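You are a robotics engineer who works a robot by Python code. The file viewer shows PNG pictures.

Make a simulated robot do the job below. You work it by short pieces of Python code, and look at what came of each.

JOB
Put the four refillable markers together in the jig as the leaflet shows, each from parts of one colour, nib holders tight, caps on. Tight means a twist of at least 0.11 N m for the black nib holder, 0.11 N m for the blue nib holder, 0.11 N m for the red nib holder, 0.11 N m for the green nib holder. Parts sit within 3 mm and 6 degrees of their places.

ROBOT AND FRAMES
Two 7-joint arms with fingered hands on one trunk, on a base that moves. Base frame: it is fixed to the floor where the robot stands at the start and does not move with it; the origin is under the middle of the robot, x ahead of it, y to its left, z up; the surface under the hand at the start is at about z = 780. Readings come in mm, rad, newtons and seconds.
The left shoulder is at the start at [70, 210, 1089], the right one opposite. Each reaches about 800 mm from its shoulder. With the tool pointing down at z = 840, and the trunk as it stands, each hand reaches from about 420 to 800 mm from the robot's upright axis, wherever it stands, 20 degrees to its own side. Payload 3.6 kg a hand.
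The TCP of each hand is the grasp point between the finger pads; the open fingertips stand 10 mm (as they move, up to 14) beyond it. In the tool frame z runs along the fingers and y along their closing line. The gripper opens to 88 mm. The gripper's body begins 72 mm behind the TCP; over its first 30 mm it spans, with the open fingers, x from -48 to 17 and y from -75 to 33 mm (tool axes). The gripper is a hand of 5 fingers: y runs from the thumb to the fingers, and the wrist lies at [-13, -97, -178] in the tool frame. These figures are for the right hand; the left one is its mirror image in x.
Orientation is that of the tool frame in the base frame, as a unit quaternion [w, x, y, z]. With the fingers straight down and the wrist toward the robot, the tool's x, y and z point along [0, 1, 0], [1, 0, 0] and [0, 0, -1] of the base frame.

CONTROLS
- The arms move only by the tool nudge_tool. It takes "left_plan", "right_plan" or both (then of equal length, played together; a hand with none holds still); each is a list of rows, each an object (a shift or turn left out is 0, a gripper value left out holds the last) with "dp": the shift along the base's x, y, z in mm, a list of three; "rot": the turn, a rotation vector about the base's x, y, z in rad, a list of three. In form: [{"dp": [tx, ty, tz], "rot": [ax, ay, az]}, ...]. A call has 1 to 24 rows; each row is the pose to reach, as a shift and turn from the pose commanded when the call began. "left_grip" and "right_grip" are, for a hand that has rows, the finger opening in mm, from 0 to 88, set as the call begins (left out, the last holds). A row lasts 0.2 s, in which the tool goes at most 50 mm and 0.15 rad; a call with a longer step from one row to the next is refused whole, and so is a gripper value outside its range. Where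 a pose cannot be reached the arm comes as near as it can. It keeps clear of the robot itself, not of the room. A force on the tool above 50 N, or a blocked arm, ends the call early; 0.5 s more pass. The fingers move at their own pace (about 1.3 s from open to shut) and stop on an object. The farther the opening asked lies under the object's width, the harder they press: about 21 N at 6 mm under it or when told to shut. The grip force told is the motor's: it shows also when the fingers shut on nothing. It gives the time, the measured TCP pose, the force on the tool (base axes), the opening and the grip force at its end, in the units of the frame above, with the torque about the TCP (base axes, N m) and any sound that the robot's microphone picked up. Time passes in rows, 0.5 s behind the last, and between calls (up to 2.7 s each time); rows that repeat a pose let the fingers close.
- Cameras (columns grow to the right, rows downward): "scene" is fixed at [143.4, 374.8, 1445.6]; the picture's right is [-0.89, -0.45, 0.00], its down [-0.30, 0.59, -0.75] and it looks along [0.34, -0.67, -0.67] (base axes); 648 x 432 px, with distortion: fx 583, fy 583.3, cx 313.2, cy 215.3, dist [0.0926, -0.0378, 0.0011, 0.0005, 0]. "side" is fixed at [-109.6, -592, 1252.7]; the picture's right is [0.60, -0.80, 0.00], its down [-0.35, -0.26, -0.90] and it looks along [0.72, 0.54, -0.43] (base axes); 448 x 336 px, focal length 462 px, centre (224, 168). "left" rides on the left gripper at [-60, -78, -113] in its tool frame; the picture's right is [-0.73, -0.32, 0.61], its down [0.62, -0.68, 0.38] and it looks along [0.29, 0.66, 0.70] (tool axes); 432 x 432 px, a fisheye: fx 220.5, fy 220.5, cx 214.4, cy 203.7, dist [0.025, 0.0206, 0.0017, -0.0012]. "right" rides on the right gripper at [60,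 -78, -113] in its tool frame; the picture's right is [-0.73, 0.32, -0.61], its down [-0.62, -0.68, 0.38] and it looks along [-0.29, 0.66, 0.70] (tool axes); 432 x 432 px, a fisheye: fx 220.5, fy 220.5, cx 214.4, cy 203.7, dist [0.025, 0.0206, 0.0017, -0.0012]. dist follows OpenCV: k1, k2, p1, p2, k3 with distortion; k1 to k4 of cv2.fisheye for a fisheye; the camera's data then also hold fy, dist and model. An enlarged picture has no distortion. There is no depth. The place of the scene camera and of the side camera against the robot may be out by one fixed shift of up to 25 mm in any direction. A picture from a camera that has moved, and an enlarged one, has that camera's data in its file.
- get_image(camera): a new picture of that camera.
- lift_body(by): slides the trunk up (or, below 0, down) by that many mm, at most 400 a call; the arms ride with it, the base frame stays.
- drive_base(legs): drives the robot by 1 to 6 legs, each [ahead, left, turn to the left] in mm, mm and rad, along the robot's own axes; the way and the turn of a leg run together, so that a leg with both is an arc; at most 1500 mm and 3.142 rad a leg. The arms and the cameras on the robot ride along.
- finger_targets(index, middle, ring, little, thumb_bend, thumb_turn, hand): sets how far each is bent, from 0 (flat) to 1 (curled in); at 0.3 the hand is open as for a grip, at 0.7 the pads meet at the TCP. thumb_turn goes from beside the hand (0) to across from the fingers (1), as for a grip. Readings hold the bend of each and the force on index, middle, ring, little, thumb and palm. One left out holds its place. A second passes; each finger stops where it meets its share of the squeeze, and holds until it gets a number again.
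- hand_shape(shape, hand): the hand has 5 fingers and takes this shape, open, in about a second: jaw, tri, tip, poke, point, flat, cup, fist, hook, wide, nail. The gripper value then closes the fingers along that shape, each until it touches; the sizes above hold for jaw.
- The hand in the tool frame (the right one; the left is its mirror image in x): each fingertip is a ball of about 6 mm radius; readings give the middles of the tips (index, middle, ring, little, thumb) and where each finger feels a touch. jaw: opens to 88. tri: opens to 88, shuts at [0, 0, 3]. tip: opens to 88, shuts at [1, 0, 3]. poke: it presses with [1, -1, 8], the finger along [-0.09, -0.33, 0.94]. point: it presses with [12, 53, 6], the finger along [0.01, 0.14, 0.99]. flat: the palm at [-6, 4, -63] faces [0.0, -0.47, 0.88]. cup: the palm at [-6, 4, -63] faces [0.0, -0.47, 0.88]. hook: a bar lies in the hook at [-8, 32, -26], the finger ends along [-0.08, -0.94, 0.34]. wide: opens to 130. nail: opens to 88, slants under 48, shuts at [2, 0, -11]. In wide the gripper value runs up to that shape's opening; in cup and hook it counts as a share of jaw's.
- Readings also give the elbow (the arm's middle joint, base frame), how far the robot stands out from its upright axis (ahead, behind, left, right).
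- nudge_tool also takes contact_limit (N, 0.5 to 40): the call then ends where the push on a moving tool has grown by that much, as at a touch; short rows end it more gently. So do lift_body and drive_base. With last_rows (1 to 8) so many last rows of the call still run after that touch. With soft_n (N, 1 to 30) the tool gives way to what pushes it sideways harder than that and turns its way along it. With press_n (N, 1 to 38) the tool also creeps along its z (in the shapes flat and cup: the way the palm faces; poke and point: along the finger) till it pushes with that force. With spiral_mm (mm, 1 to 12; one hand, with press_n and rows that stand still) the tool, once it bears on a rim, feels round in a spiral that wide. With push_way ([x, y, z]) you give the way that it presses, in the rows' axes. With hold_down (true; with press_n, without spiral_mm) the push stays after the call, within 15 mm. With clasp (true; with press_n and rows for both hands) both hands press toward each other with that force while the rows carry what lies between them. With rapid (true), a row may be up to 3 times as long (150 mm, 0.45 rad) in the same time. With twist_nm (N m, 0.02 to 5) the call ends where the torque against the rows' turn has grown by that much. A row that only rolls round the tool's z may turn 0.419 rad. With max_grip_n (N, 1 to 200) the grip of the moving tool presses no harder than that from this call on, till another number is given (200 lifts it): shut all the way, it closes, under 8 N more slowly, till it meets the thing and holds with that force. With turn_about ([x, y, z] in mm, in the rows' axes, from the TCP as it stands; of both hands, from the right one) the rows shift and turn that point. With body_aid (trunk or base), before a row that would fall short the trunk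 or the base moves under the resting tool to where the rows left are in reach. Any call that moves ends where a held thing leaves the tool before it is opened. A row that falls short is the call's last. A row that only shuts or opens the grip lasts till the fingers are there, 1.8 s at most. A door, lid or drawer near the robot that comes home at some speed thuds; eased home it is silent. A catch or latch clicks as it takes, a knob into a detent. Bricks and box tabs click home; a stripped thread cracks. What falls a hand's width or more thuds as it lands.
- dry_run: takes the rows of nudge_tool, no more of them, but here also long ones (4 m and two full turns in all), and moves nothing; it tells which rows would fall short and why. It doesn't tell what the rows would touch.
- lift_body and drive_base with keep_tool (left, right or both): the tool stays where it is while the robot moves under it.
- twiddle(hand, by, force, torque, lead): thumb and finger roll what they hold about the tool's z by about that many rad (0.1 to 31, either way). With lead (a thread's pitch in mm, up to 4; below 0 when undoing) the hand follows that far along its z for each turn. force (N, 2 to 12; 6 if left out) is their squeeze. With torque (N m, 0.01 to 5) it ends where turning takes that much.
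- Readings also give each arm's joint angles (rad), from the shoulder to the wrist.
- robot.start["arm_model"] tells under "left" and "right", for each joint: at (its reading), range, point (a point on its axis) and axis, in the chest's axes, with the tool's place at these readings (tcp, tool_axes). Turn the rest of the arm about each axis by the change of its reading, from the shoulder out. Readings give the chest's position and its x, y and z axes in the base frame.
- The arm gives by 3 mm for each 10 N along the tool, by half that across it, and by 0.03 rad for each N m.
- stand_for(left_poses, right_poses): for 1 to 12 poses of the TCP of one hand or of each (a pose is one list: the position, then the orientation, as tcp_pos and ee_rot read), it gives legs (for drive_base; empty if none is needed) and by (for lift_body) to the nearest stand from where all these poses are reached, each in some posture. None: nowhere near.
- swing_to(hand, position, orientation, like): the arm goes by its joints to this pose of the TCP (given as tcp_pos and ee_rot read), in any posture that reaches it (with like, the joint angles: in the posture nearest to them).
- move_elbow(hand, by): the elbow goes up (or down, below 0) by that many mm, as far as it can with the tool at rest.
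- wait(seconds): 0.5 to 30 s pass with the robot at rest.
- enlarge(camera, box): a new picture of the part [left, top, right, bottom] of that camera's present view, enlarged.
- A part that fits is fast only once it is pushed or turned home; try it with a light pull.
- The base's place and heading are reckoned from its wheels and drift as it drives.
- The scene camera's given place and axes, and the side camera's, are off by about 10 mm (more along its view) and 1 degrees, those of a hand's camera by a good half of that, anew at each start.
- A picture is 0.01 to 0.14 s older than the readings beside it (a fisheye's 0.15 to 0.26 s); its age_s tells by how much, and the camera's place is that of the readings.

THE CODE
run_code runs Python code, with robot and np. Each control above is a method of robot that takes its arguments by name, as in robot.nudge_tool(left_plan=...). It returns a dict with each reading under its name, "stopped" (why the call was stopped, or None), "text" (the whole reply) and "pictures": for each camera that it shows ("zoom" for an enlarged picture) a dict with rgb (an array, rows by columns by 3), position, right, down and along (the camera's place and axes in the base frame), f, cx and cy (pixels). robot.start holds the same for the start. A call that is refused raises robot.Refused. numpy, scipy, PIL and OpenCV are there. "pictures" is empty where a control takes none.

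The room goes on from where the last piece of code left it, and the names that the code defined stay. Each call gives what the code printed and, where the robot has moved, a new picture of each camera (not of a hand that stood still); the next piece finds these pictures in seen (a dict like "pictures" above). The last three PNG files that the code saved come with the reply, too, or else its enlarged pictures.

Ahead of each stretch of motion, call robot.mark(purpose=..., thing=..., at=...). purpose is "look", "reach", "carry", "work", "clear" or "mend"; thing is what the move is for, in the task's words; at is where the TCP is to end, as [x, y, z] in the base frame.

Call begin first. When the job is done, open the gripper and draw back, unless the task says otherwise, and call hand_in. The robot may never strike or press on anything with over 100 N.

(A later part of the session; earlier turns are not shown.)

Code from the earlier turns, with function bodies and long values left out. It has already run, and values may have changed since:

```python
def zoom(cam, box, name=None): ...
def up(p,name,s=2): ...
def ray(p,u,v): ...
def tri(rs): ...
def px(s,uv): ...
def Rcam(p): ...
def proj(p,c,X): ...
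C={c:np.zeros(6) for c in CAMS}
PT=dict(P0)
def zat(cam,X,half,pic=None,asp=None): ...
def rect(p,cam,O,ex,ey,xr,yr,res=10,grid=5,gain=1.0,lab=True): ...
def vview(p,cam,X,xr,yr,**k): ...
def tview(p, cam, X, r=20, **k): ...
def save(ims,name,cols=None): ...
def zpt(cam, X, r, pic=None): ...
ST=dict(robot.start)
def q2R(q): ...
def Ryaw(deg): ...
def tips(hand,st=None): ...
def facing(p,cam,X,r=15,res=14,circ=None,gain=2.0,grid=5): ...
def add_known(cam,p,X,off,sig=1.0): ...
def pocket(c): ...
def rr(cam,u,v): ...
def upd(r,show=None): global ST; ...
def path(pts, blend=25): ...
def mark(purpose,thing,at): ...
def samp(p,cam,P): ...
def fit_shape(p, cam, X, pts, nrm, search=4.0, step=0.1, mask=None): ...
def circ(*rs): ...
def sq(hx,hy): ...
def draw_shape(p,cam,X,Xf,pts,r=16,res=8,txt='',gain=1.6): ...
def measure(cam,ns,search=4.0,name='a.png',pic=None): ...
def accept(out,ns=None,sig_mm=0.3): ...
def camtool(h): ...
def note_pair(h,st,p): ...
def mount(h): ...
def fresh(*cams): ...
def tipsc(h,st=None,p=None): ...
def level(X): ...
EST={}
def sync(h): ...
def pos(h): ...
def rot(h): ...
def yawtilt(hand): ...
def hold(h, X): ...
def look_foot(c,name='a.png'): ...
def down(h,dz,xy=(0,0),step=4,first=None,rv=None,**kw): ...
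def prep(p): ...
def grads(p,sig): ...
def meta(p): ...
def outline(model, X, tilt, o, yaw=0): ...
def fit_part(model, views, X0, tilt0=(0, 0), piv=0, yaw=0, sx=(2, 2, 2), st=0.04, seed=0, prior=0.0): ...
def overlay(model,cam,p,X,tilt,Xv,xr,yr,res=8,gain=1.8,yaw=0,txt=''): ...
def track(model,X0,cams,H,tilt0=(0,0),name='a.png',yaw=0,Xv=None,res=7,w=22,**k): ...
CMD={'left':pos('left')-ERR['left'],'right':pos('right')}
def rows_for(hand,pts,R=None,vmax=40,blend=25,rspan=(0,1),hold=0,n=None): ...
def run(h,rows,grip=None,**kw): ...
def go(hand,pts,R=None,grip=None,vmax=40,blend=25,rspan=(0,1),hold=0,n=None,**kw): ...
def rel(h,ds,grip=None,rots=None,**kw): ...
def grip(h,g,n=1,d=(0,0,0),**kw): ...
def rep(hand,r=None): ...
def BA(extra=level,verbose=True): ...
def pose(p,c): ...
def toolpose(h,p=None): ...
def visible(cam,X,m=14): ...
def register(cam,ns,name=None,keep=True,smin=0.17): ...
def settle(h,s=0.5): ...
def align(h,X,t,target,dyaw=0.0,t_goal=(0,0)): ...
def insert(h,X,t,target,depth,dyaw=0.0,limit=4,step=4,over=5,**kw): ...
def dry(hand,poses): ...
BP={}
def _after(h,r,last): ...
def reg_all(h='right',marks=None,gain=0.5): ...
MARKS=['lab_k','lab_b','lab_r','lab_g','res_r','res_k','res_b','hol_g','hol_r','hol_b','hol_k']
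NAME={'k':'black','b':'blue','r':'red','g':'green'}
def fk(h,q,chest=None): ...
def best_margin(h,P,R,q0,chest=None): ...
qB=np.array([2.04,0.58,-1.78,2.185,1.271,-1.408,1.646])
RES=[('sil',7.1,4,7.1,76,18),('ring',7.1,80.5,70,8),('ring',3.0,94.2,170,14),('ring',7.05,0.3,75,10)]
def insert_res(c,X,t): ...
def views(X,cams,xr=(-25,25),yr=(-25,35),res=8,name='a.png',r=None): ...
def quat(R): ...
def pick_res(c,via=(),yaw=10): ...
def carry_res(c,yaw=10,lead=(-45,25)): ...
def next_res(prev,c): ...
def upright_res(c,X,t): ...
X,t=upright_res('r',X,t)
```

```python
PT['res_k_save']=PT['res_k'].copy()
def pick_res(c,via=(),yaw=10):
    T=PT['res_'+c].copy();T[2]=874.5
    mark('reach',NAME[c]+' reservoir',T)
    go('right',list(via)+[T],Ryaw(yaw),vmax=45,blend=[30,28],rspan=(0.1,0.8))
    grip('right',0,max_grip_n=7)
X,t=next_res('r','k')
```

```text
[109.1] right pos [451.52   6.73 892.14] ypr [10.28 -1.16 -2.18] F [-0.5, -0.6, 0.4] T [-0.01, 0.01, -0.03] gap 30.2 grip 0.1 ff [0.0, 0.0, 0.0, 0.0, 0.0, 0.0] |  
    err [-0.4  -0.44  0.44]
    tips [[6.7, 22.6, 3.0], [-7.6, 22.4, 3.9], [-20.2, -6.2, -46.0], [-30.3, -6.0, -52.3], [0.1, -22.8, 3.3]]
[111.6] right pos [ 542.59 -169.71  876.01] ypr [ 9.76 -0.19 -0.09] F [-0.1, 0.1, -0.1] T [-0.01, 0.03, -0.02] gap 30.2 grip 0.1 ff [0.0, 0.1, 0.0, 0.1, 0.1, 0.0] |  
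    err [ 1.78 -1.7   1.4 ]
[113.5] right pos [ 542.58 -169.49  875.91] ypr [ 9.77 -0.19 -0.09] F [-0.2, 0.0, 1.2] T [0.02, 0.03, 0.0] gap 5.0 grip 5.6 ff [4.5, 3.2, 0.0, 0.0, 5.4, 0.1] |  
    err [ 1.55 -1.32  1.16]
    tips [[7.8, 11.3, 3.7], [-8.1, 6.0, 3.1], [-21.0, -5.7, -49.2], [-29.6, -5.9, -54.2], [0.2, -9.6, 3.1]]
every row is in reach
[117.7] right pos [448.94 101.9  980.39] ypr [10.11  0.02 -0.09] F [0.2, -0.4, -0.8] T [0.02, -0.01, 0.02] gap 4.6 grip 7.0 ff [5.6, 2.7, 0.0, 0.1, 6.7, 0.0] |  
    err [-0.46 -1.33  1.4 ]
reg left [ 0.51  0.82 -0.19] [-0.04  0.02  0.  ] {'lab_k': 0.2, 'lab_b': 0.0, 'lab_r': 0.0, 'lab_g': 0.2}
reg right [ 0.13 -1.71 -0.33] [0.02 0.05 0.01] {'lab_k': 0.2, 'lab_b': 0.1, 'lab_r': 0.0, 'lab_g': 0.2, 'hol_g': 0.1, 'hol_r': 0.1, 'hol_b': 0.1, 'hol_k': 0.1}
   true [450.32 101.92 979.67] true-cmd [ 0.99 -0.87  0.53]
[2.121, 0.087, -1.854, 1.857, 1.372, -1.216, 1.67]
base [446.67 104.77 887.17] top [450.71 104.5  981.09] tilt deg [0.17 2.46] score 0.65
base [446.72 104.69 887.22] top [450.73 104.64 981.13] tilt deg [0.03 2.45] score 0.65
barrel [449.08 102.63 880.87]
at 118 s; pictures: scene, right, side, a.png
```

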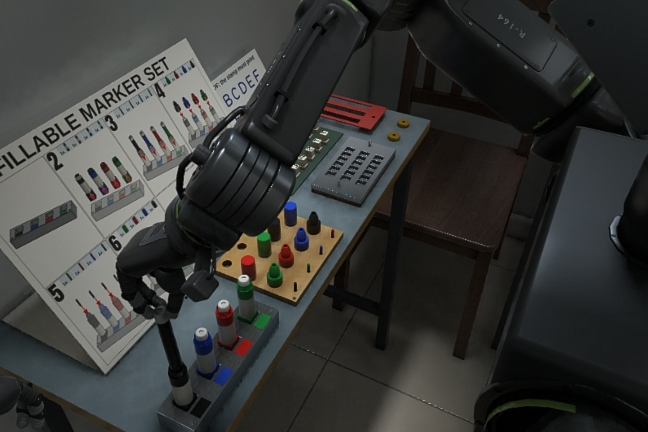

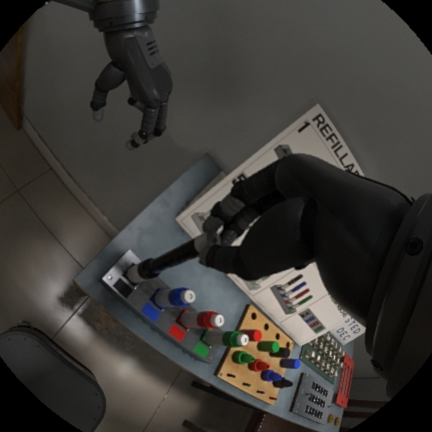

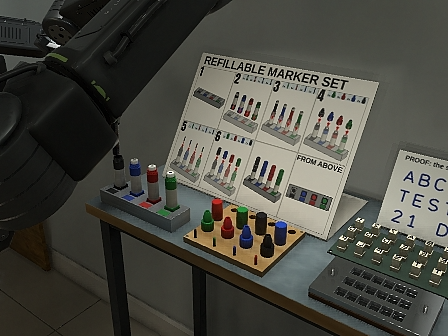

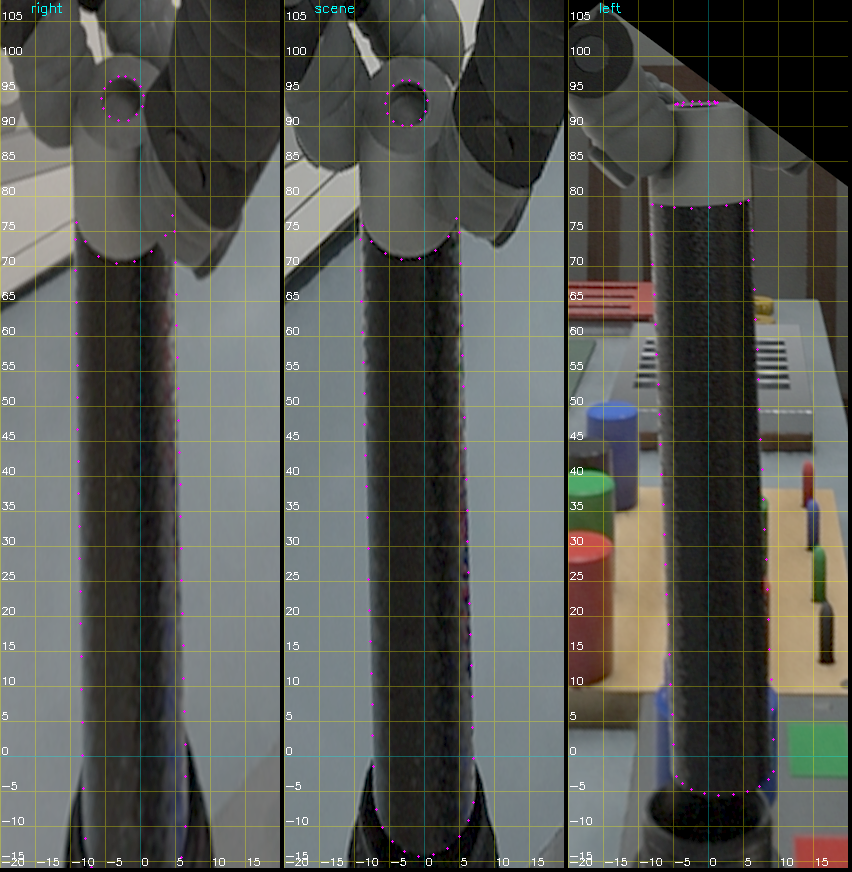

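```python
X,t=upright_res('k',X,t)
if np.linalg.norm(np.degrees(t))<1.5 and np.linalg.norm((X-BP['k'])[:2])<2.5:
    r=insert_res('k',X,t)
    fresh();views(BP['k'],['right','scene','left'])
```

```text
[119.1] right pos [448.66  99.61 976.69] ypr [10.2  -2.55 -0.27] F [0.3, -0.4, 0.8] T [0.01, 0.02, 0.0] gap 4.6 grip 6.8 ff [6.8, 4.3, 0.0, 0.1, 7.0, 0.1] |  
    err [-0.41 -0.75 -0.19]
reg left [ 0.54  0.72 -0.21] [-0.03  0.02 -0.  ] {'lab_k': 0.2, 'lab_b': 0.1, 'lab_r': 0.1, 'lab_g': 0.2}
reg right [-0.01 -0.91 -0.55] [-0.05  0.08  0.06] {'lab_k': 0.2, 'lab_b': 0.1, 'lab_r': 0.1, 'lab_g': 0.1, 'hol_g': 0.0, 'hol_r': 0.1, 'hol_b': 0.0, 'hol_k': 0.1}
   true [448.56 100.17 977.31] true-cmd [ 0.37 -0.11  0.2 ]
base [449.6  102.5  884.81] top [448.89 103.02 978.81] tilt deg [-0.32 -0.43] score 0.64
barrel [449.08 102.63 880.87]
rv [0.32 0.43 0.  ] d [ 0.18 -0.38 -3.95]
[124.3] right pos [447.52  99.32 891.89] ypr [10.16 -2.27  0.09] F [1.0, 0.1, -0.7] T [-0.02, 0.0, -0.01] gap 5.1 grip 7.0 ff [6.3, 3.6, 0.0, 0.0, 6.8, 0.0] |  
    err [-1.7  -0.73  0.74]
at 124 s; pictures: scene, right, side, b.png, a.png
```

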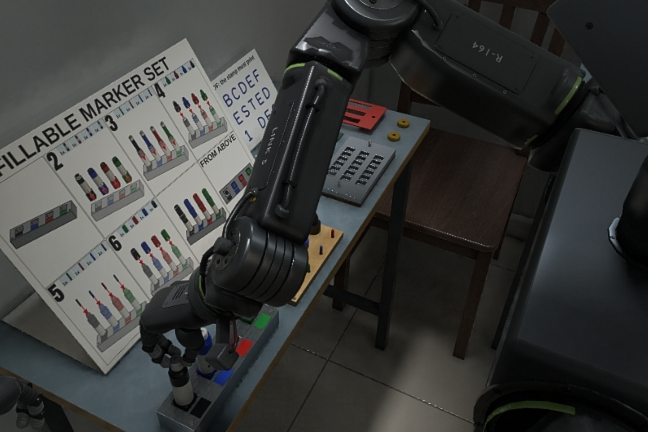

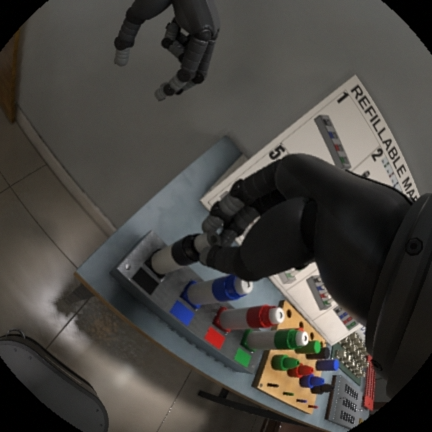

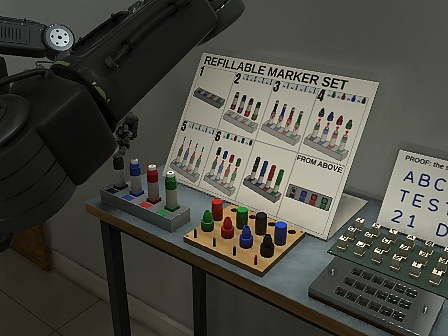

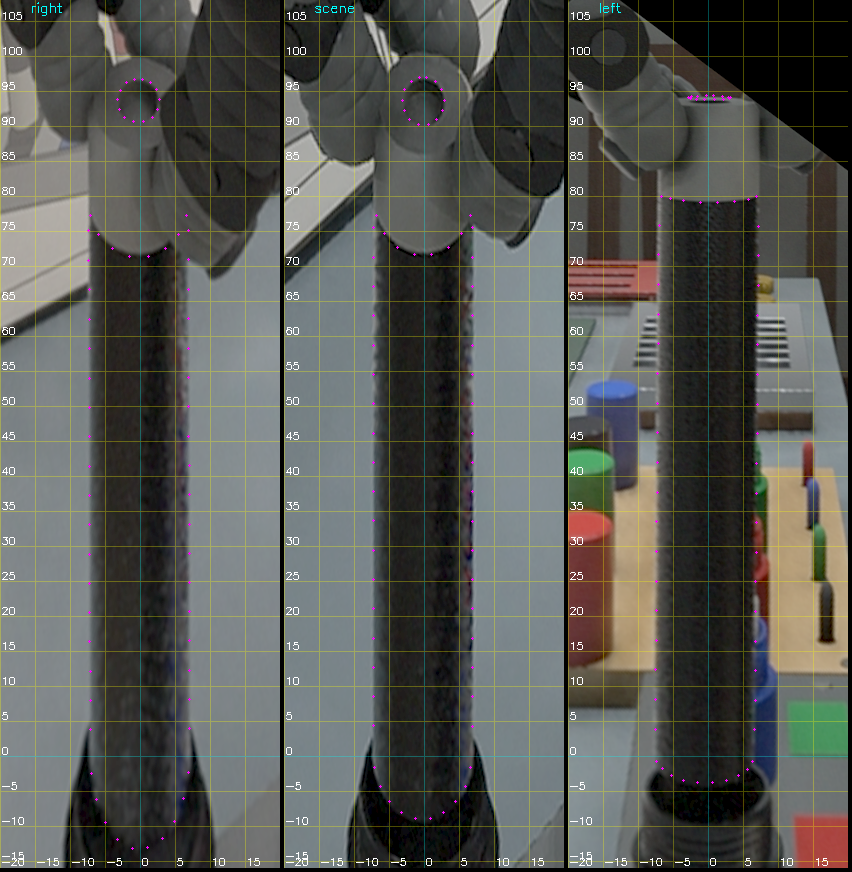

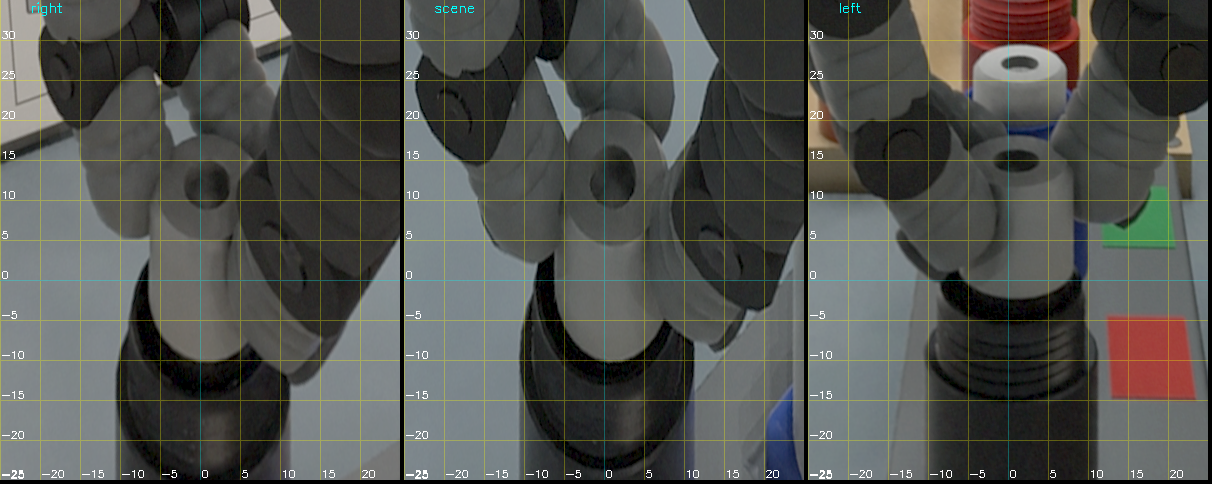

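```python
EST['left']=toolpose('left')
o=pos('left');R=rot('left')
p=zpt('right',o+[0,0,45],80)
im=rect(p,'right',o,R.apply([-1,0,0]),[0,0,1],(-60,50),(-20,100),res=6,gain=2.5,grid=10)
p2=zpt('scene',pos('right')+[0,0,30],70)
im2=vview(p2,'scene',pos('right'),(-60,60),(-20,100),res=6,gain=2.2,grid=10)
save([im,im2],'a.png')
print(ST['left_fingertips'])
p=zpt('left',BP['k']-[0,0,4],14);im=vview(p,'left',BP['k']+[0,9,0],(-12,12),(-12,6),res=40,gain=2.5,grid=1)
save([im],'b.png')
for n in ['hol_g','hol_r','hol_b','hol_k','cap_r','cap_g','cap_k','cap_b','nb_k','nb_g','nb_b','nb_r']: print(n,PT[n])
```

```text
[[-8.1, 26.4, 3.8], [9.0, 25.0, 2.8], [21.6, -6.2, -46.1], [30.5, -6.7, -52.5], [0.1, -25.9, 3.4]]
hol_g [ 454.5  -124.84  831.28]
hol_r [ 458.67 -167.71  831.29]
hol_b [ 454.61 -210.84  831.2 ]
hol_k [ 454.66 -253.76  831.25]
cap_r [ 494.47 -116.61  830.65]
cap_g [ 499.2  -170.94  830.61]
cap_k [ 503.73 -209.46  830.56]
cap_b [ 497.57 -253.62  830.53]
nb_k [ 419.59 -124.51  792.85]
nb_g [ 419.67 -167.78  793.05]
nb_b [ 419.71 -210.82  792.9 ]
nb_r [ 419.84 -253.84  793.1 ]
at 124 s; pictures: a.png, b.png
```

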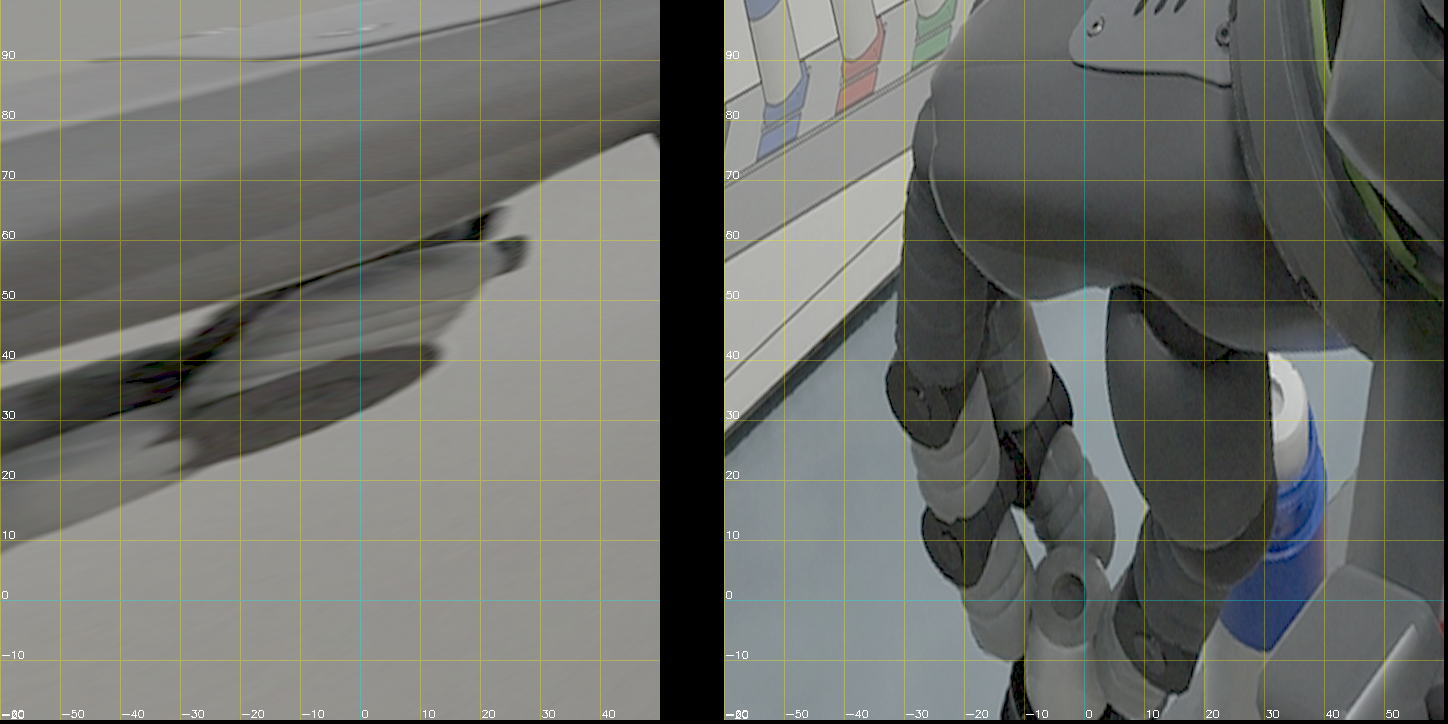

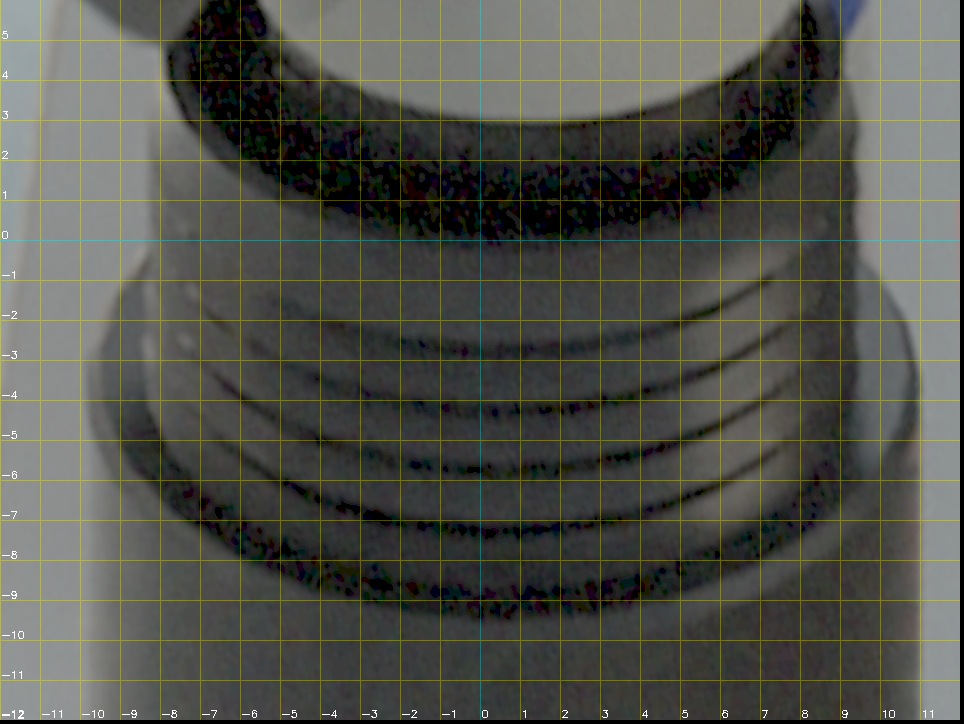

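```python
im=vview(p:=zpt('right',o+[0,0,45],80),'right',o,(-70,70),(-25,100),res=6,gain=2.5,grid=10)
save([im],'a.png');print(pose(p,C['right'])[0],o)
```

```text
[ 353.98  145.39 1001.7 ] [529.23 249.96 890.66]
at 124 s; pictures: a.png
```

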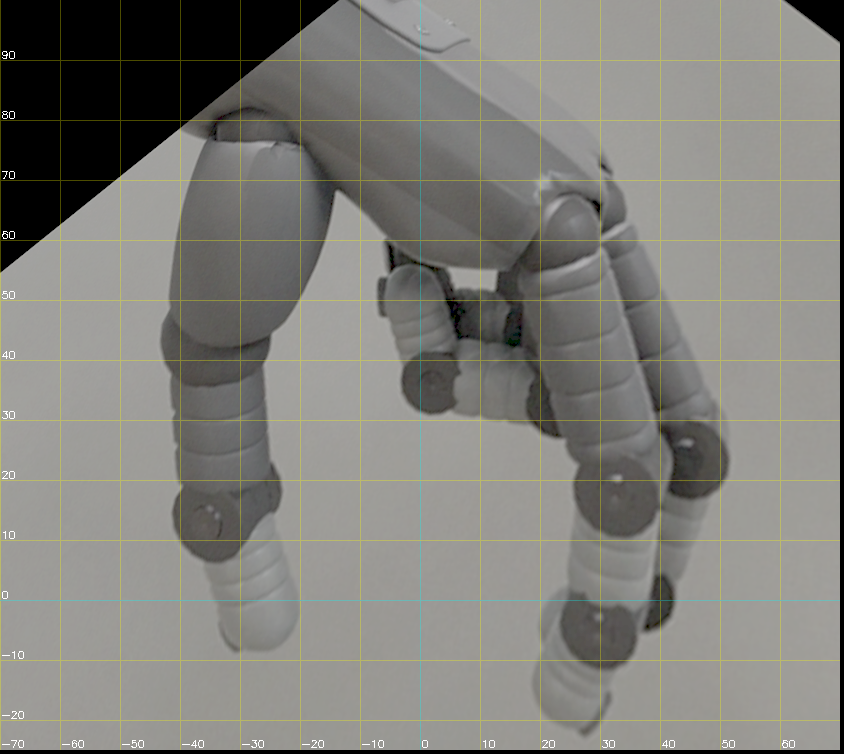

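```python
qn=np.array(ST['right_joint angles'])
for n,z in (('hol_g',809),('hol_r',809),('hol_b',809),('hol_k',809),('nb_k',808),('nb_r',808),('cap_b',822)):
    print(n,[(yaw,round(float(best_margin('right',np.r_[PT[n][:2],z],Ryaw(yaw),qB)[0]),2)) for yaw in (-45,-30,-15,0,15,35,50)])
for c in 'gk':
    print(c,[(yaw,round(float(best_margin('right',np.r_[BP[c][:2],890],Ryaw(yaw),qB)[0]),2)) for yaw in (-45,-30,-15,0,15,35,50)])
```

```text
hol_g [(-45, 0.14), (-30, 0.16), (-15, 0.21), (0, 0.27), (15, 0.28), (35, 0.33), (50, 0.41)]
hol_r [(-45, 0.12), (-30, 0.15), (-15, 0.21), (0, 0.26), (15, 0.28), (35, 0.35), (50, 0.43)]
hol_b [(-45, 0.1), (-30, 0.14), (-15, 0.23), (0, 0.24), (15, 0.27), (35, 0.36), (50, 0.45)]
hol_k [(-45, 0.09), (-30, 0.15), (-15, 0.25), (0, 0.26), (15, 0.31), (35, 0.41), (50, 0.5)]
nb_k [(-45, 0.13), (-30, 0.13), (-15, 0.16), (0, 0.15), (15, 0.15), (35, 0.2), (50, 0.27)]
nb_r [(-45, 0.04), (-30, 0.1), (-15, 0.12), (0, 0.14), (15, 0.19), (35, 0.28), (50, 0.38)]
cap_b [(-45, 0.14), (-30, 0.21), (-15, 0.33), (0, 0.41), (15, 0.45), (35, 0.56), (50, 0.66)]
g [(-45, 0.23), (-30, 0.26), (-15, 0.29), (0, 0.31), (15, 0.29), (35, 0.31), (50, 0.37)]
k [(-45, 0.04), (-30, 0.12), (-15, 0.21), (0, 0.31), (15, 0.41), (35, 0.55), (50, 0.63)]
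at 124 s; pictures: none, as the robot has not moved
```

```python
mark('clear','black reservoir',CMD['right']+[0,0,25])
grip('right',32)
p0=CMD['right'];T=PT['hol_g'].copy()
mark('reach','green nib holder',[T[0],T[1],809.5])
go('right',[[p0[0],p0[1],925],[T[0],T[1]+45,922],[T[0],T[1],885]],Ryaw(50),blend=[25,40],vmax=45,rspan=(0.15,1))
upd(robot.hand_shape(shape='tip',hand='right'));print(ST['right_fingertips'],ST['right_bend'])
go('right',[[T[0],T[1],846]],Ryaw(50),grip=34,n=4)
settle('right');print(ST['right_fingertips'],ST['right_bend'],ST['right_joint angles'])
MARKS=['lab_k','lab_b','lab_r','lab_g','hol_g','hol_r','hol_b','hol_k']
reg_all()
o=pos('right')
views(o,['scene','left','side'],xr=(-50,50),yr=(-55,70),res=4.5)
views((BP['r']+BP['b'])/2,['scene','right'],xr=(-75,75),yr=(-50,70),res=4.5,name='b.png')
```

```text
[125.9] right pos [447.86  99.55 891.91] ypr [10.16 -2.29  0.11] F [0.7, 1.0, 0.3] T [0.02, -0.01, -0.01] gap 30.6 grip 0.1 ff [0.0, 0.0, 0.0, 0.0, 0.1, 0.0] |  
    err [-1.21 -0.44  0.68]
    tips [[6.6, 21.6, 4.1], [-6.8, 21.7, 3.6], [-21.5, -6.2, -46.6], [-30.6, -7.3, -53.0], [-0.1, -23.1, 3.3]]
[129.3] right pos [ 454.82 -125.18  885.08] ypr [49.94  0.15 -0.04] F [-0.5, -0.6, -0.4] T [-0.02, -0.02, -0.06] gap 30.7 grip 0.0 ff [0.0, 0.0, 0.0, 0.0, 0.1, 0.0] |  
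    err [-0.34 -0.95  0.34]
[[1.7, 49.2, 1.6], [-7.6, -4.1, -35.9], [-21.5, -6.2, -46.6], [-31.1, -7.0, -51.6], [-0.2, -50.6, 0.5]] [0.32, 0.91, 0.95, 0.96, 0.34, 0.98]
[131.6] right pos [ 451.04 -124.14  846.16] ypr [49.94  0.19  0.09] F [-0.7, 0.0, 0.5] T [0.01, 0.01, 0.04] gap 34.3 grip 0.1 ff [0.1, 0.0, 0.1, 0.0, 0.0, 0.1] |  
    err [-3.48  0.68 -0.02]
[[-0.1, 22.8, 2.7], [-6.8, -3.0, -38.6], [-21.0, -5.9, -45.9], [-31.1, -7.0, -51.6], [-0.5, -23.8, 3.4]] [0.54, 0.93, 0.95, 0.96, 0.55, 1.0] [1.895, 0.946, -2.164, 2.166, 1.227, -0.595, 0.508]
reg left [ 0.28  0.04 -0.22] [0.01 0.03 0.  ] {'lab_k': 0.1, 'lab_b': 0.0, 'lab_r': 0.1, 'lab_g': 0.0}
reg right [ 0.76 -0.56 -0.57] [0.03 0.08 0.13] {'lab_k': 0.0, 'lab_b': 0.1, 'lab_r': 0.1, 'lab_g': 0.1, 'hol_g': 0.1, 'hol_r': 0.0, 'hol_b': 0.1, 'hol_k': 0.1}
   true [ 451.55 -124.31  847.83] true-cmd [-2.61  0.47  1.83]
at 132 s; pictures: scene, right, side, a.png, b.png
```

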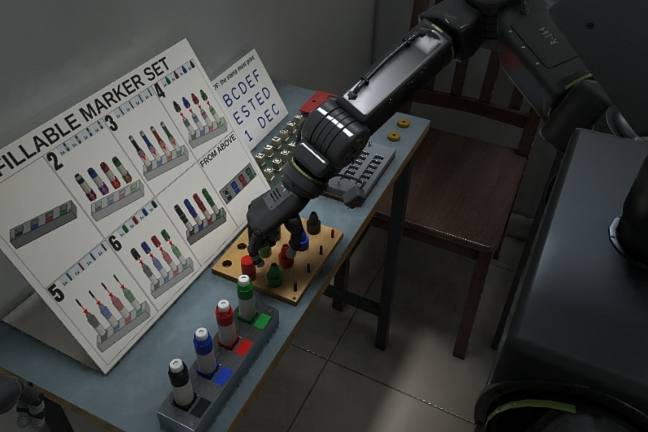

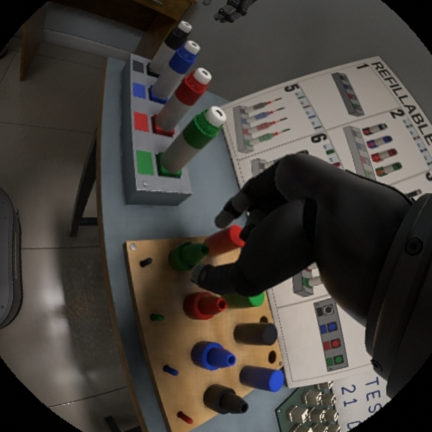

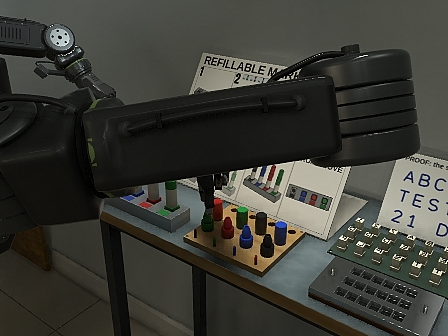

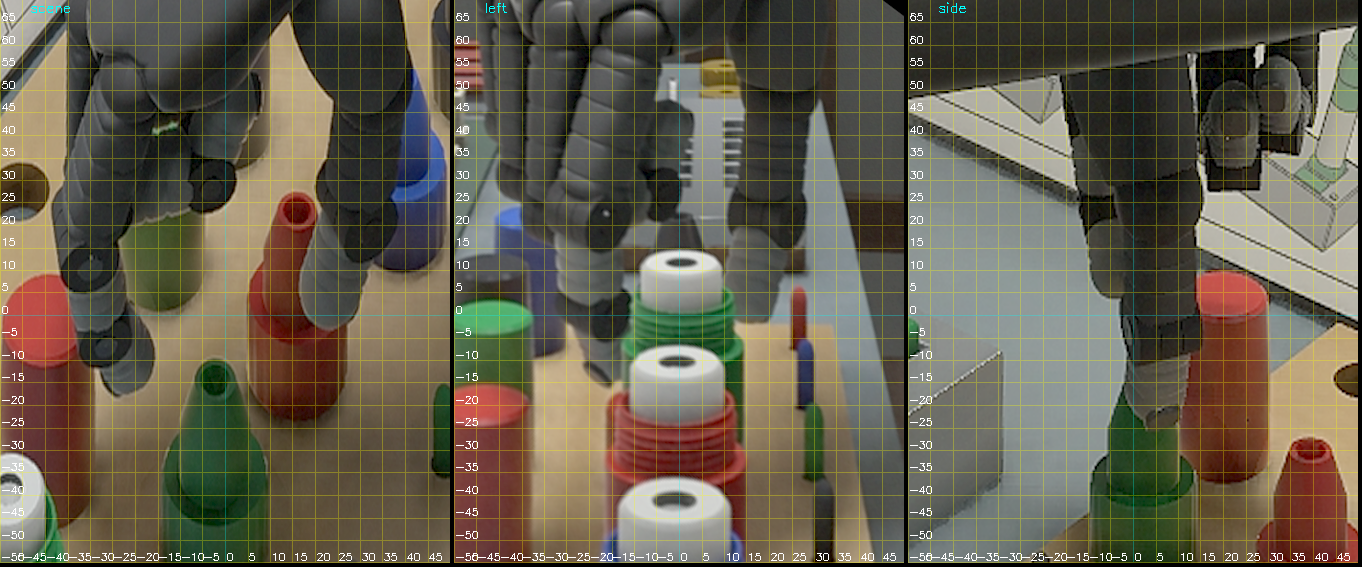

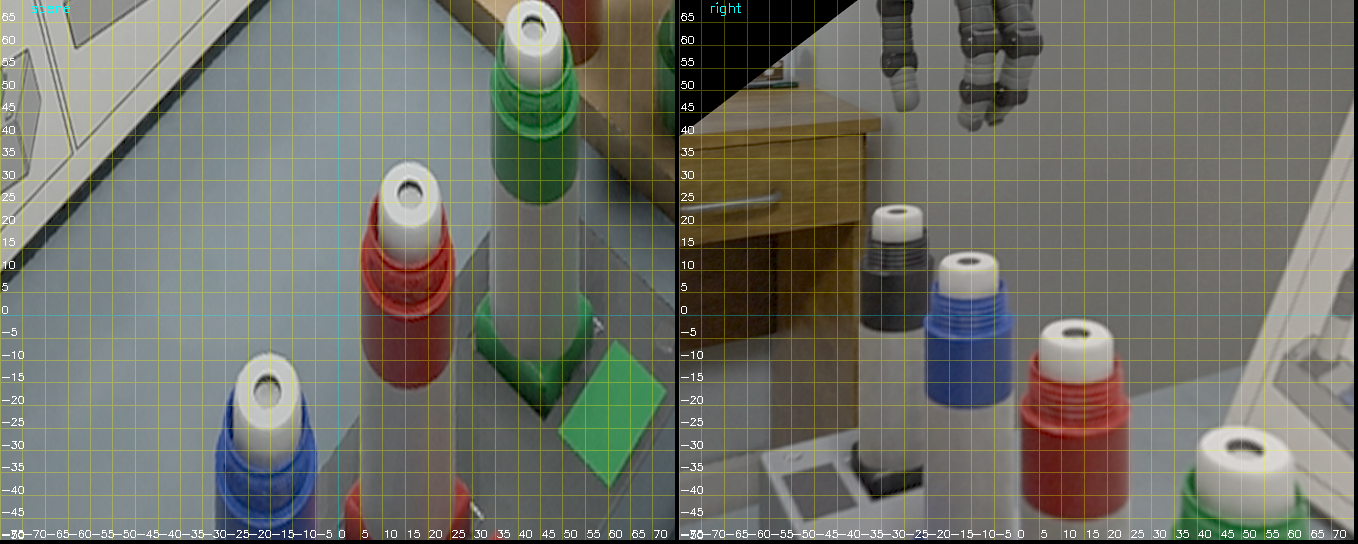

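```python
HOL=[('sil',11.9,2,11.9,16,6),('ring',11.7,17.7,100,12),('ring',7.9,17.9,70,8),('sil',7.9,20,7.9,27,3),('sil',7.9,28,4.7,38,4),('ring',3.3,38.4,170,12),('ring',4.6,38.4,170,12),('ring',11.8,0.2,75,10)]
T=np.r_[PT['hol_g'][:2],809.3]
go('right',[T],n=6,contact_limit=3)
settle('right');reg_all(gain=1.0);print(T-pos('right'))
X,t=track(HOL,PT['hol_g']-[0,0,38.4],['right','scene'],38.4,piv=14,sx=(.5,.5,.3),st=0.003,w=32,res=9)
views(pos('right'),['scene','right','side'],xr=(-40,40),yr=(-25,50),res=6,name='b.png')
```

```text
[134.2] right pos [ 456.42 -125.33  807.19] ypr [49.85  0.24 -0.01] F [0.1, 0.8, -0.5] T [0.01, 0.0, -0.02] gap 34.3 grip 0.1 ff [0.0, 0.0, 0.0, 0.0, 0.0, 0.1] |  
    err [ 1.86 -0.12 -2.01]
reg left [ 0.29 -0.03 -0.2 ] [0.01 0.03 0.  ] {'lab_k': 0.1, 'lab_b': 0.0, 'lab_r': 0.1, 'lab_g': 0.1}
reg right [-0.1  -0.98 -0.65] [0.   0.02 0.16] {'lab_k': 0.4, 'lab_b': 0.3, 'lab_r': 0.2, 'lab_g': 0.1, 'hol_g': 0.8, 'hol_r': 0.2, 'hol_b': 0.2}
   true [ 455.83 -124.37  808.01] true-cmd [ 1.14  0.49 -1.09]
[-1.33 -0.48  1.29]
base [ 453.52 -124.83  793.09] top [ 453.42 -124.63  831.49] tilt deg [-0.3  -0.16] score 0.51
at 135 s; pictures: scene, right, side, a.png, b.png
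```

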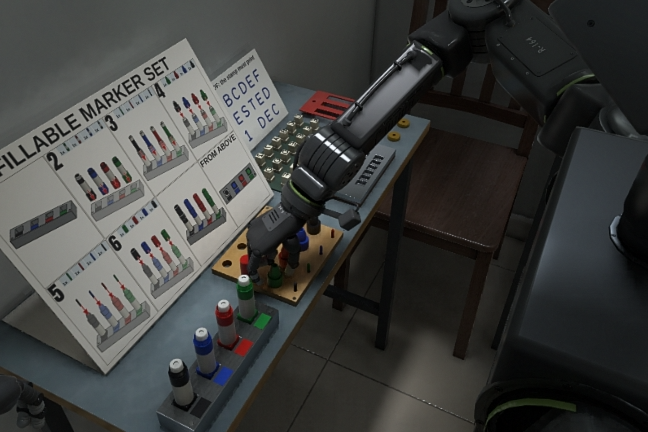

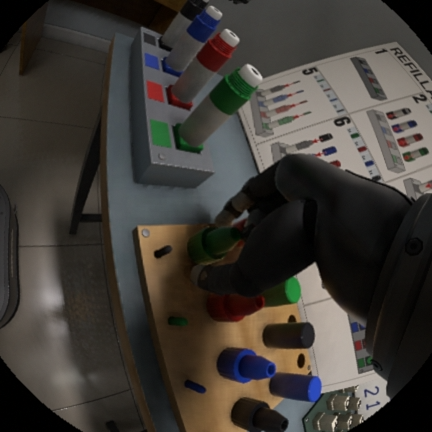

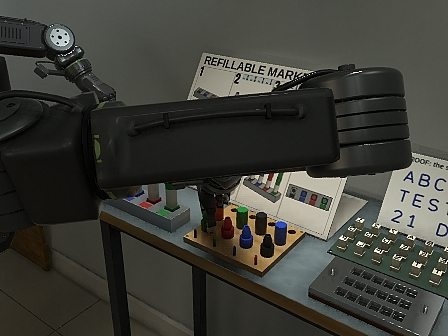

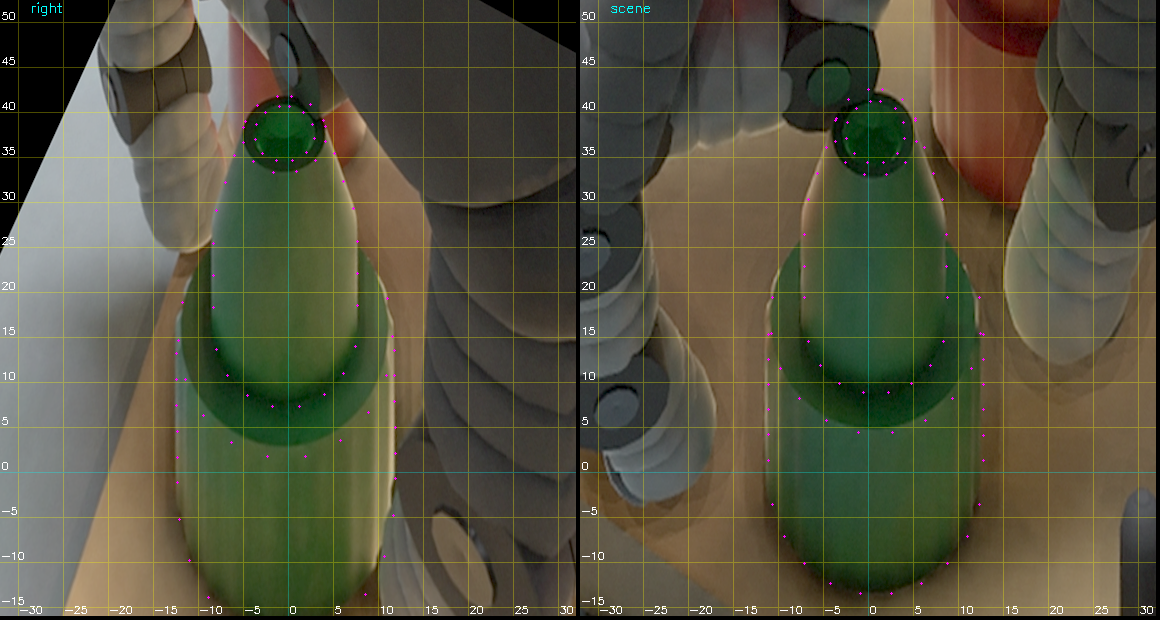

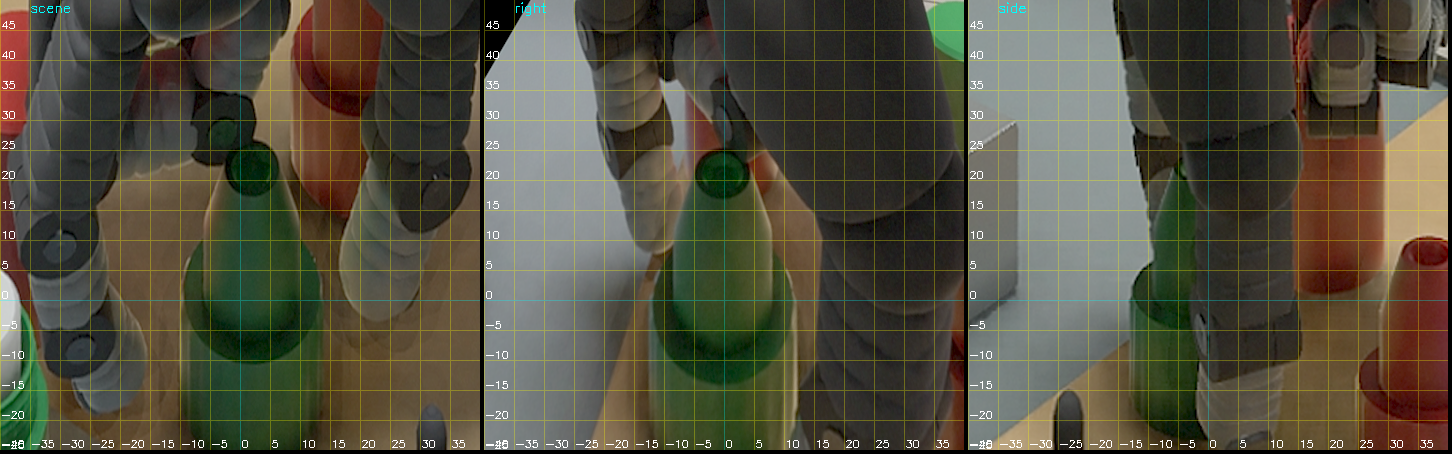

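```python
register('right',['lab_k','lab_b','lab_r','lab_g','hol_b','hol_k'],keep=False)
ims=[]
for cam,n in(('side','hol_b'),('right','hol_b'),('side','hol_k'),('scene','hol_k')):
    Xb=PT[n]-[0,0,38.4];ims.append(overlay(HOL,cam,zpt(cam,Xb+[0,0,19],30),Xb,(0,0),Xb,(-15,15),(-14,46),res=11))
save(ims,'a.png')
X,t=track(HOL,PT['hol_g']-[0,0,38.4],['right','scene','side'],38.4,piv=14,sx=(.7,.7,.3),st=0.01,w=20,res=9,name='b.png');print(pos('right'))
```

```text
reg right [-0.06 -0.65 -0.74] [0.13 0.   0.15] {'lab_k': 0.1, 'lab_b': 0.1, 'lab_r': 0.1, 'lab_g': 0.0, 'hol_b': 0.2}
base [ 455.17 -124.32  792.79] top [ 453.82 -124.61  831.16] tilt deg [ 0.43 -2.01] score 0.39
[ 455.82 -124.38  808.04]
at 135 s; pictures: a.png, b.png
```

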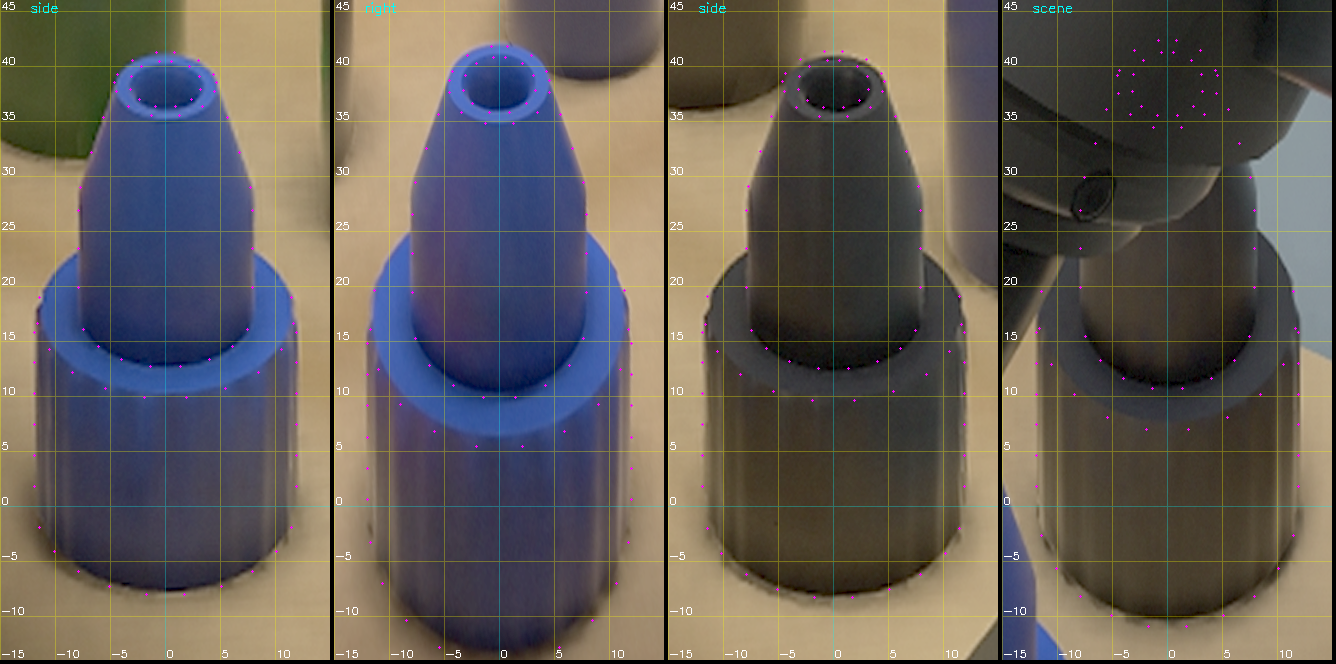

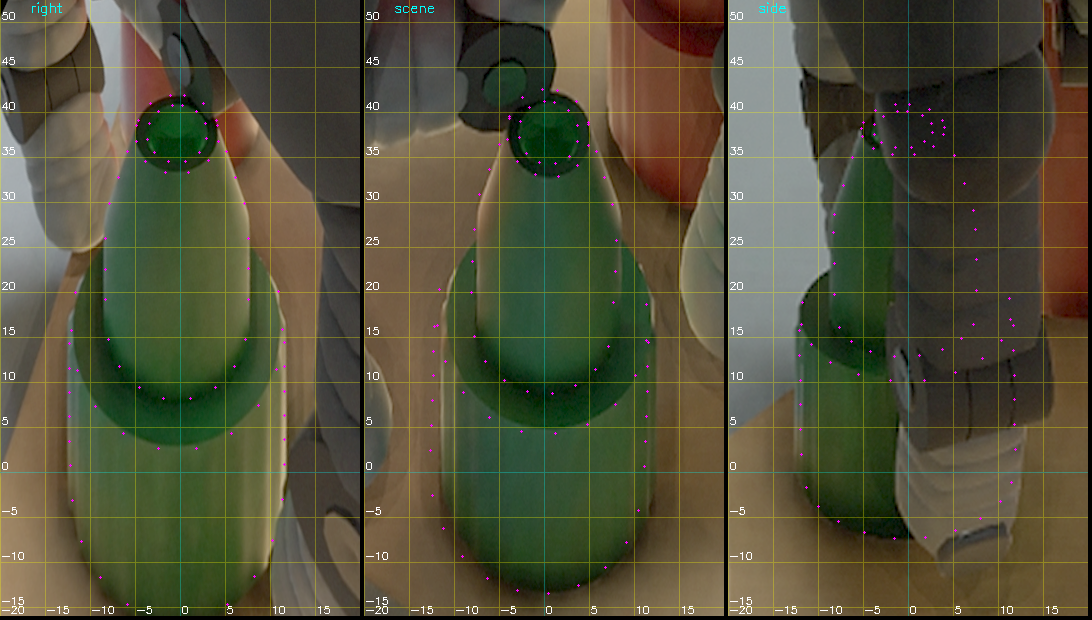

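```python
HOL=[('sil',11.7,2,11.7,16,6),('ring',11.3,18.0,100,12),('ring',7.7,18.0,70,8),('sil',7.75,20,7.75,27,3),('sil',7.75,28,4.6,37.8,4),('ring',3.2,38.1,170,12),('ring',4.55,38.1,170,12),('ring',11.6,0.3,75,10)]
X,t=track(HOL,PT['hol_g']-[0,0,38.3],['right','scene','side'],38.1,piv=14,sx=(.7,.7,.3),st=0.004,name=None)
d=np.r_[X[:2],809.8]-pos('right');print(d)
grip('right',0,n=5,d=d,max_grip_n=8)
settle('right');rep('right');print(ST['right_fingertips'])
MARKS.remove('hol_g');reg_all()
X,t=track(HOL,X,['right','scene','side'],38.1,piv=14,sx=(.7,.7,.5),st=0.02,w=24,res=9)
```

```text
base [ 453.67 -124.82  792.9 ] top [ 454.04 -124.65  831.  ] tilt deg [-0.27  0.56] score 0.43
[-2.16 -0.44  1.76]
[136.3] right pos [ 454.32 -125.42  809.13] ypr [49.93  0.17  0.04] F [-0.8, 0.5, -0.4] T [-0.03, 0.02, 0.0] gap 21.4 grip 8.1 ff [7.1, 0.0, 0.1, 0.1, 7.1, 0.0] |  
    err [ 0.59 -1.55 -0.55]
    tips [[1.3, 16.5, 3.4], [-6.9, -2.9, -45.4], [-20.7, -6.3, -50.2], [-30.7, -7.2, -55.1], [-0.2, -13.9, 2.1]]
[136.8] right pos [ 454.31 -125.46  809.13] ypr [49.93  0.17  0.04] F [-0.5, -0.5, -0.4] T [0.02, 0.0, 0.05] gap 21.5 grip 7.8 ff [7.0, 0.0, 0.0, 0.0, 6.9, 0.0] |  
[[1.3, 16.5, 3.4], [-7.3, -2.5, -48.7], [-21.4, -7.0, -51.8], [-29.6, -6.8, -56.4], [-0.2, -13.9, 2.1]]
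reg left [ 0.27  0.01 -0.18] [0.01 0.03 0.01] {'lab_k': 0.1, 'lab_b': 0.1, 'lab_r': 0.1, 'lab_g': 0.1}
reg right [ 0.09  0.06 -0.33] [0.05 0.02 0.15] {'lab_k': 0.1, 'lab_b': 0.1, 'lab_r': 0.0, 'lab_g': 0.1, 'hol_r': 0.1, 'hol_b': 0.1}
   true [ 454.17 -125.51  809.41] true-cmd [ 0.43 -0.55 -0.3 ]
base [ 452.78 -124.5   793.25] top [ 453.91 -124.33  831.33] tilt deg [-0.25  1.69] score 0.42
at 137 s; pictures: scene, right, side, a.png
```

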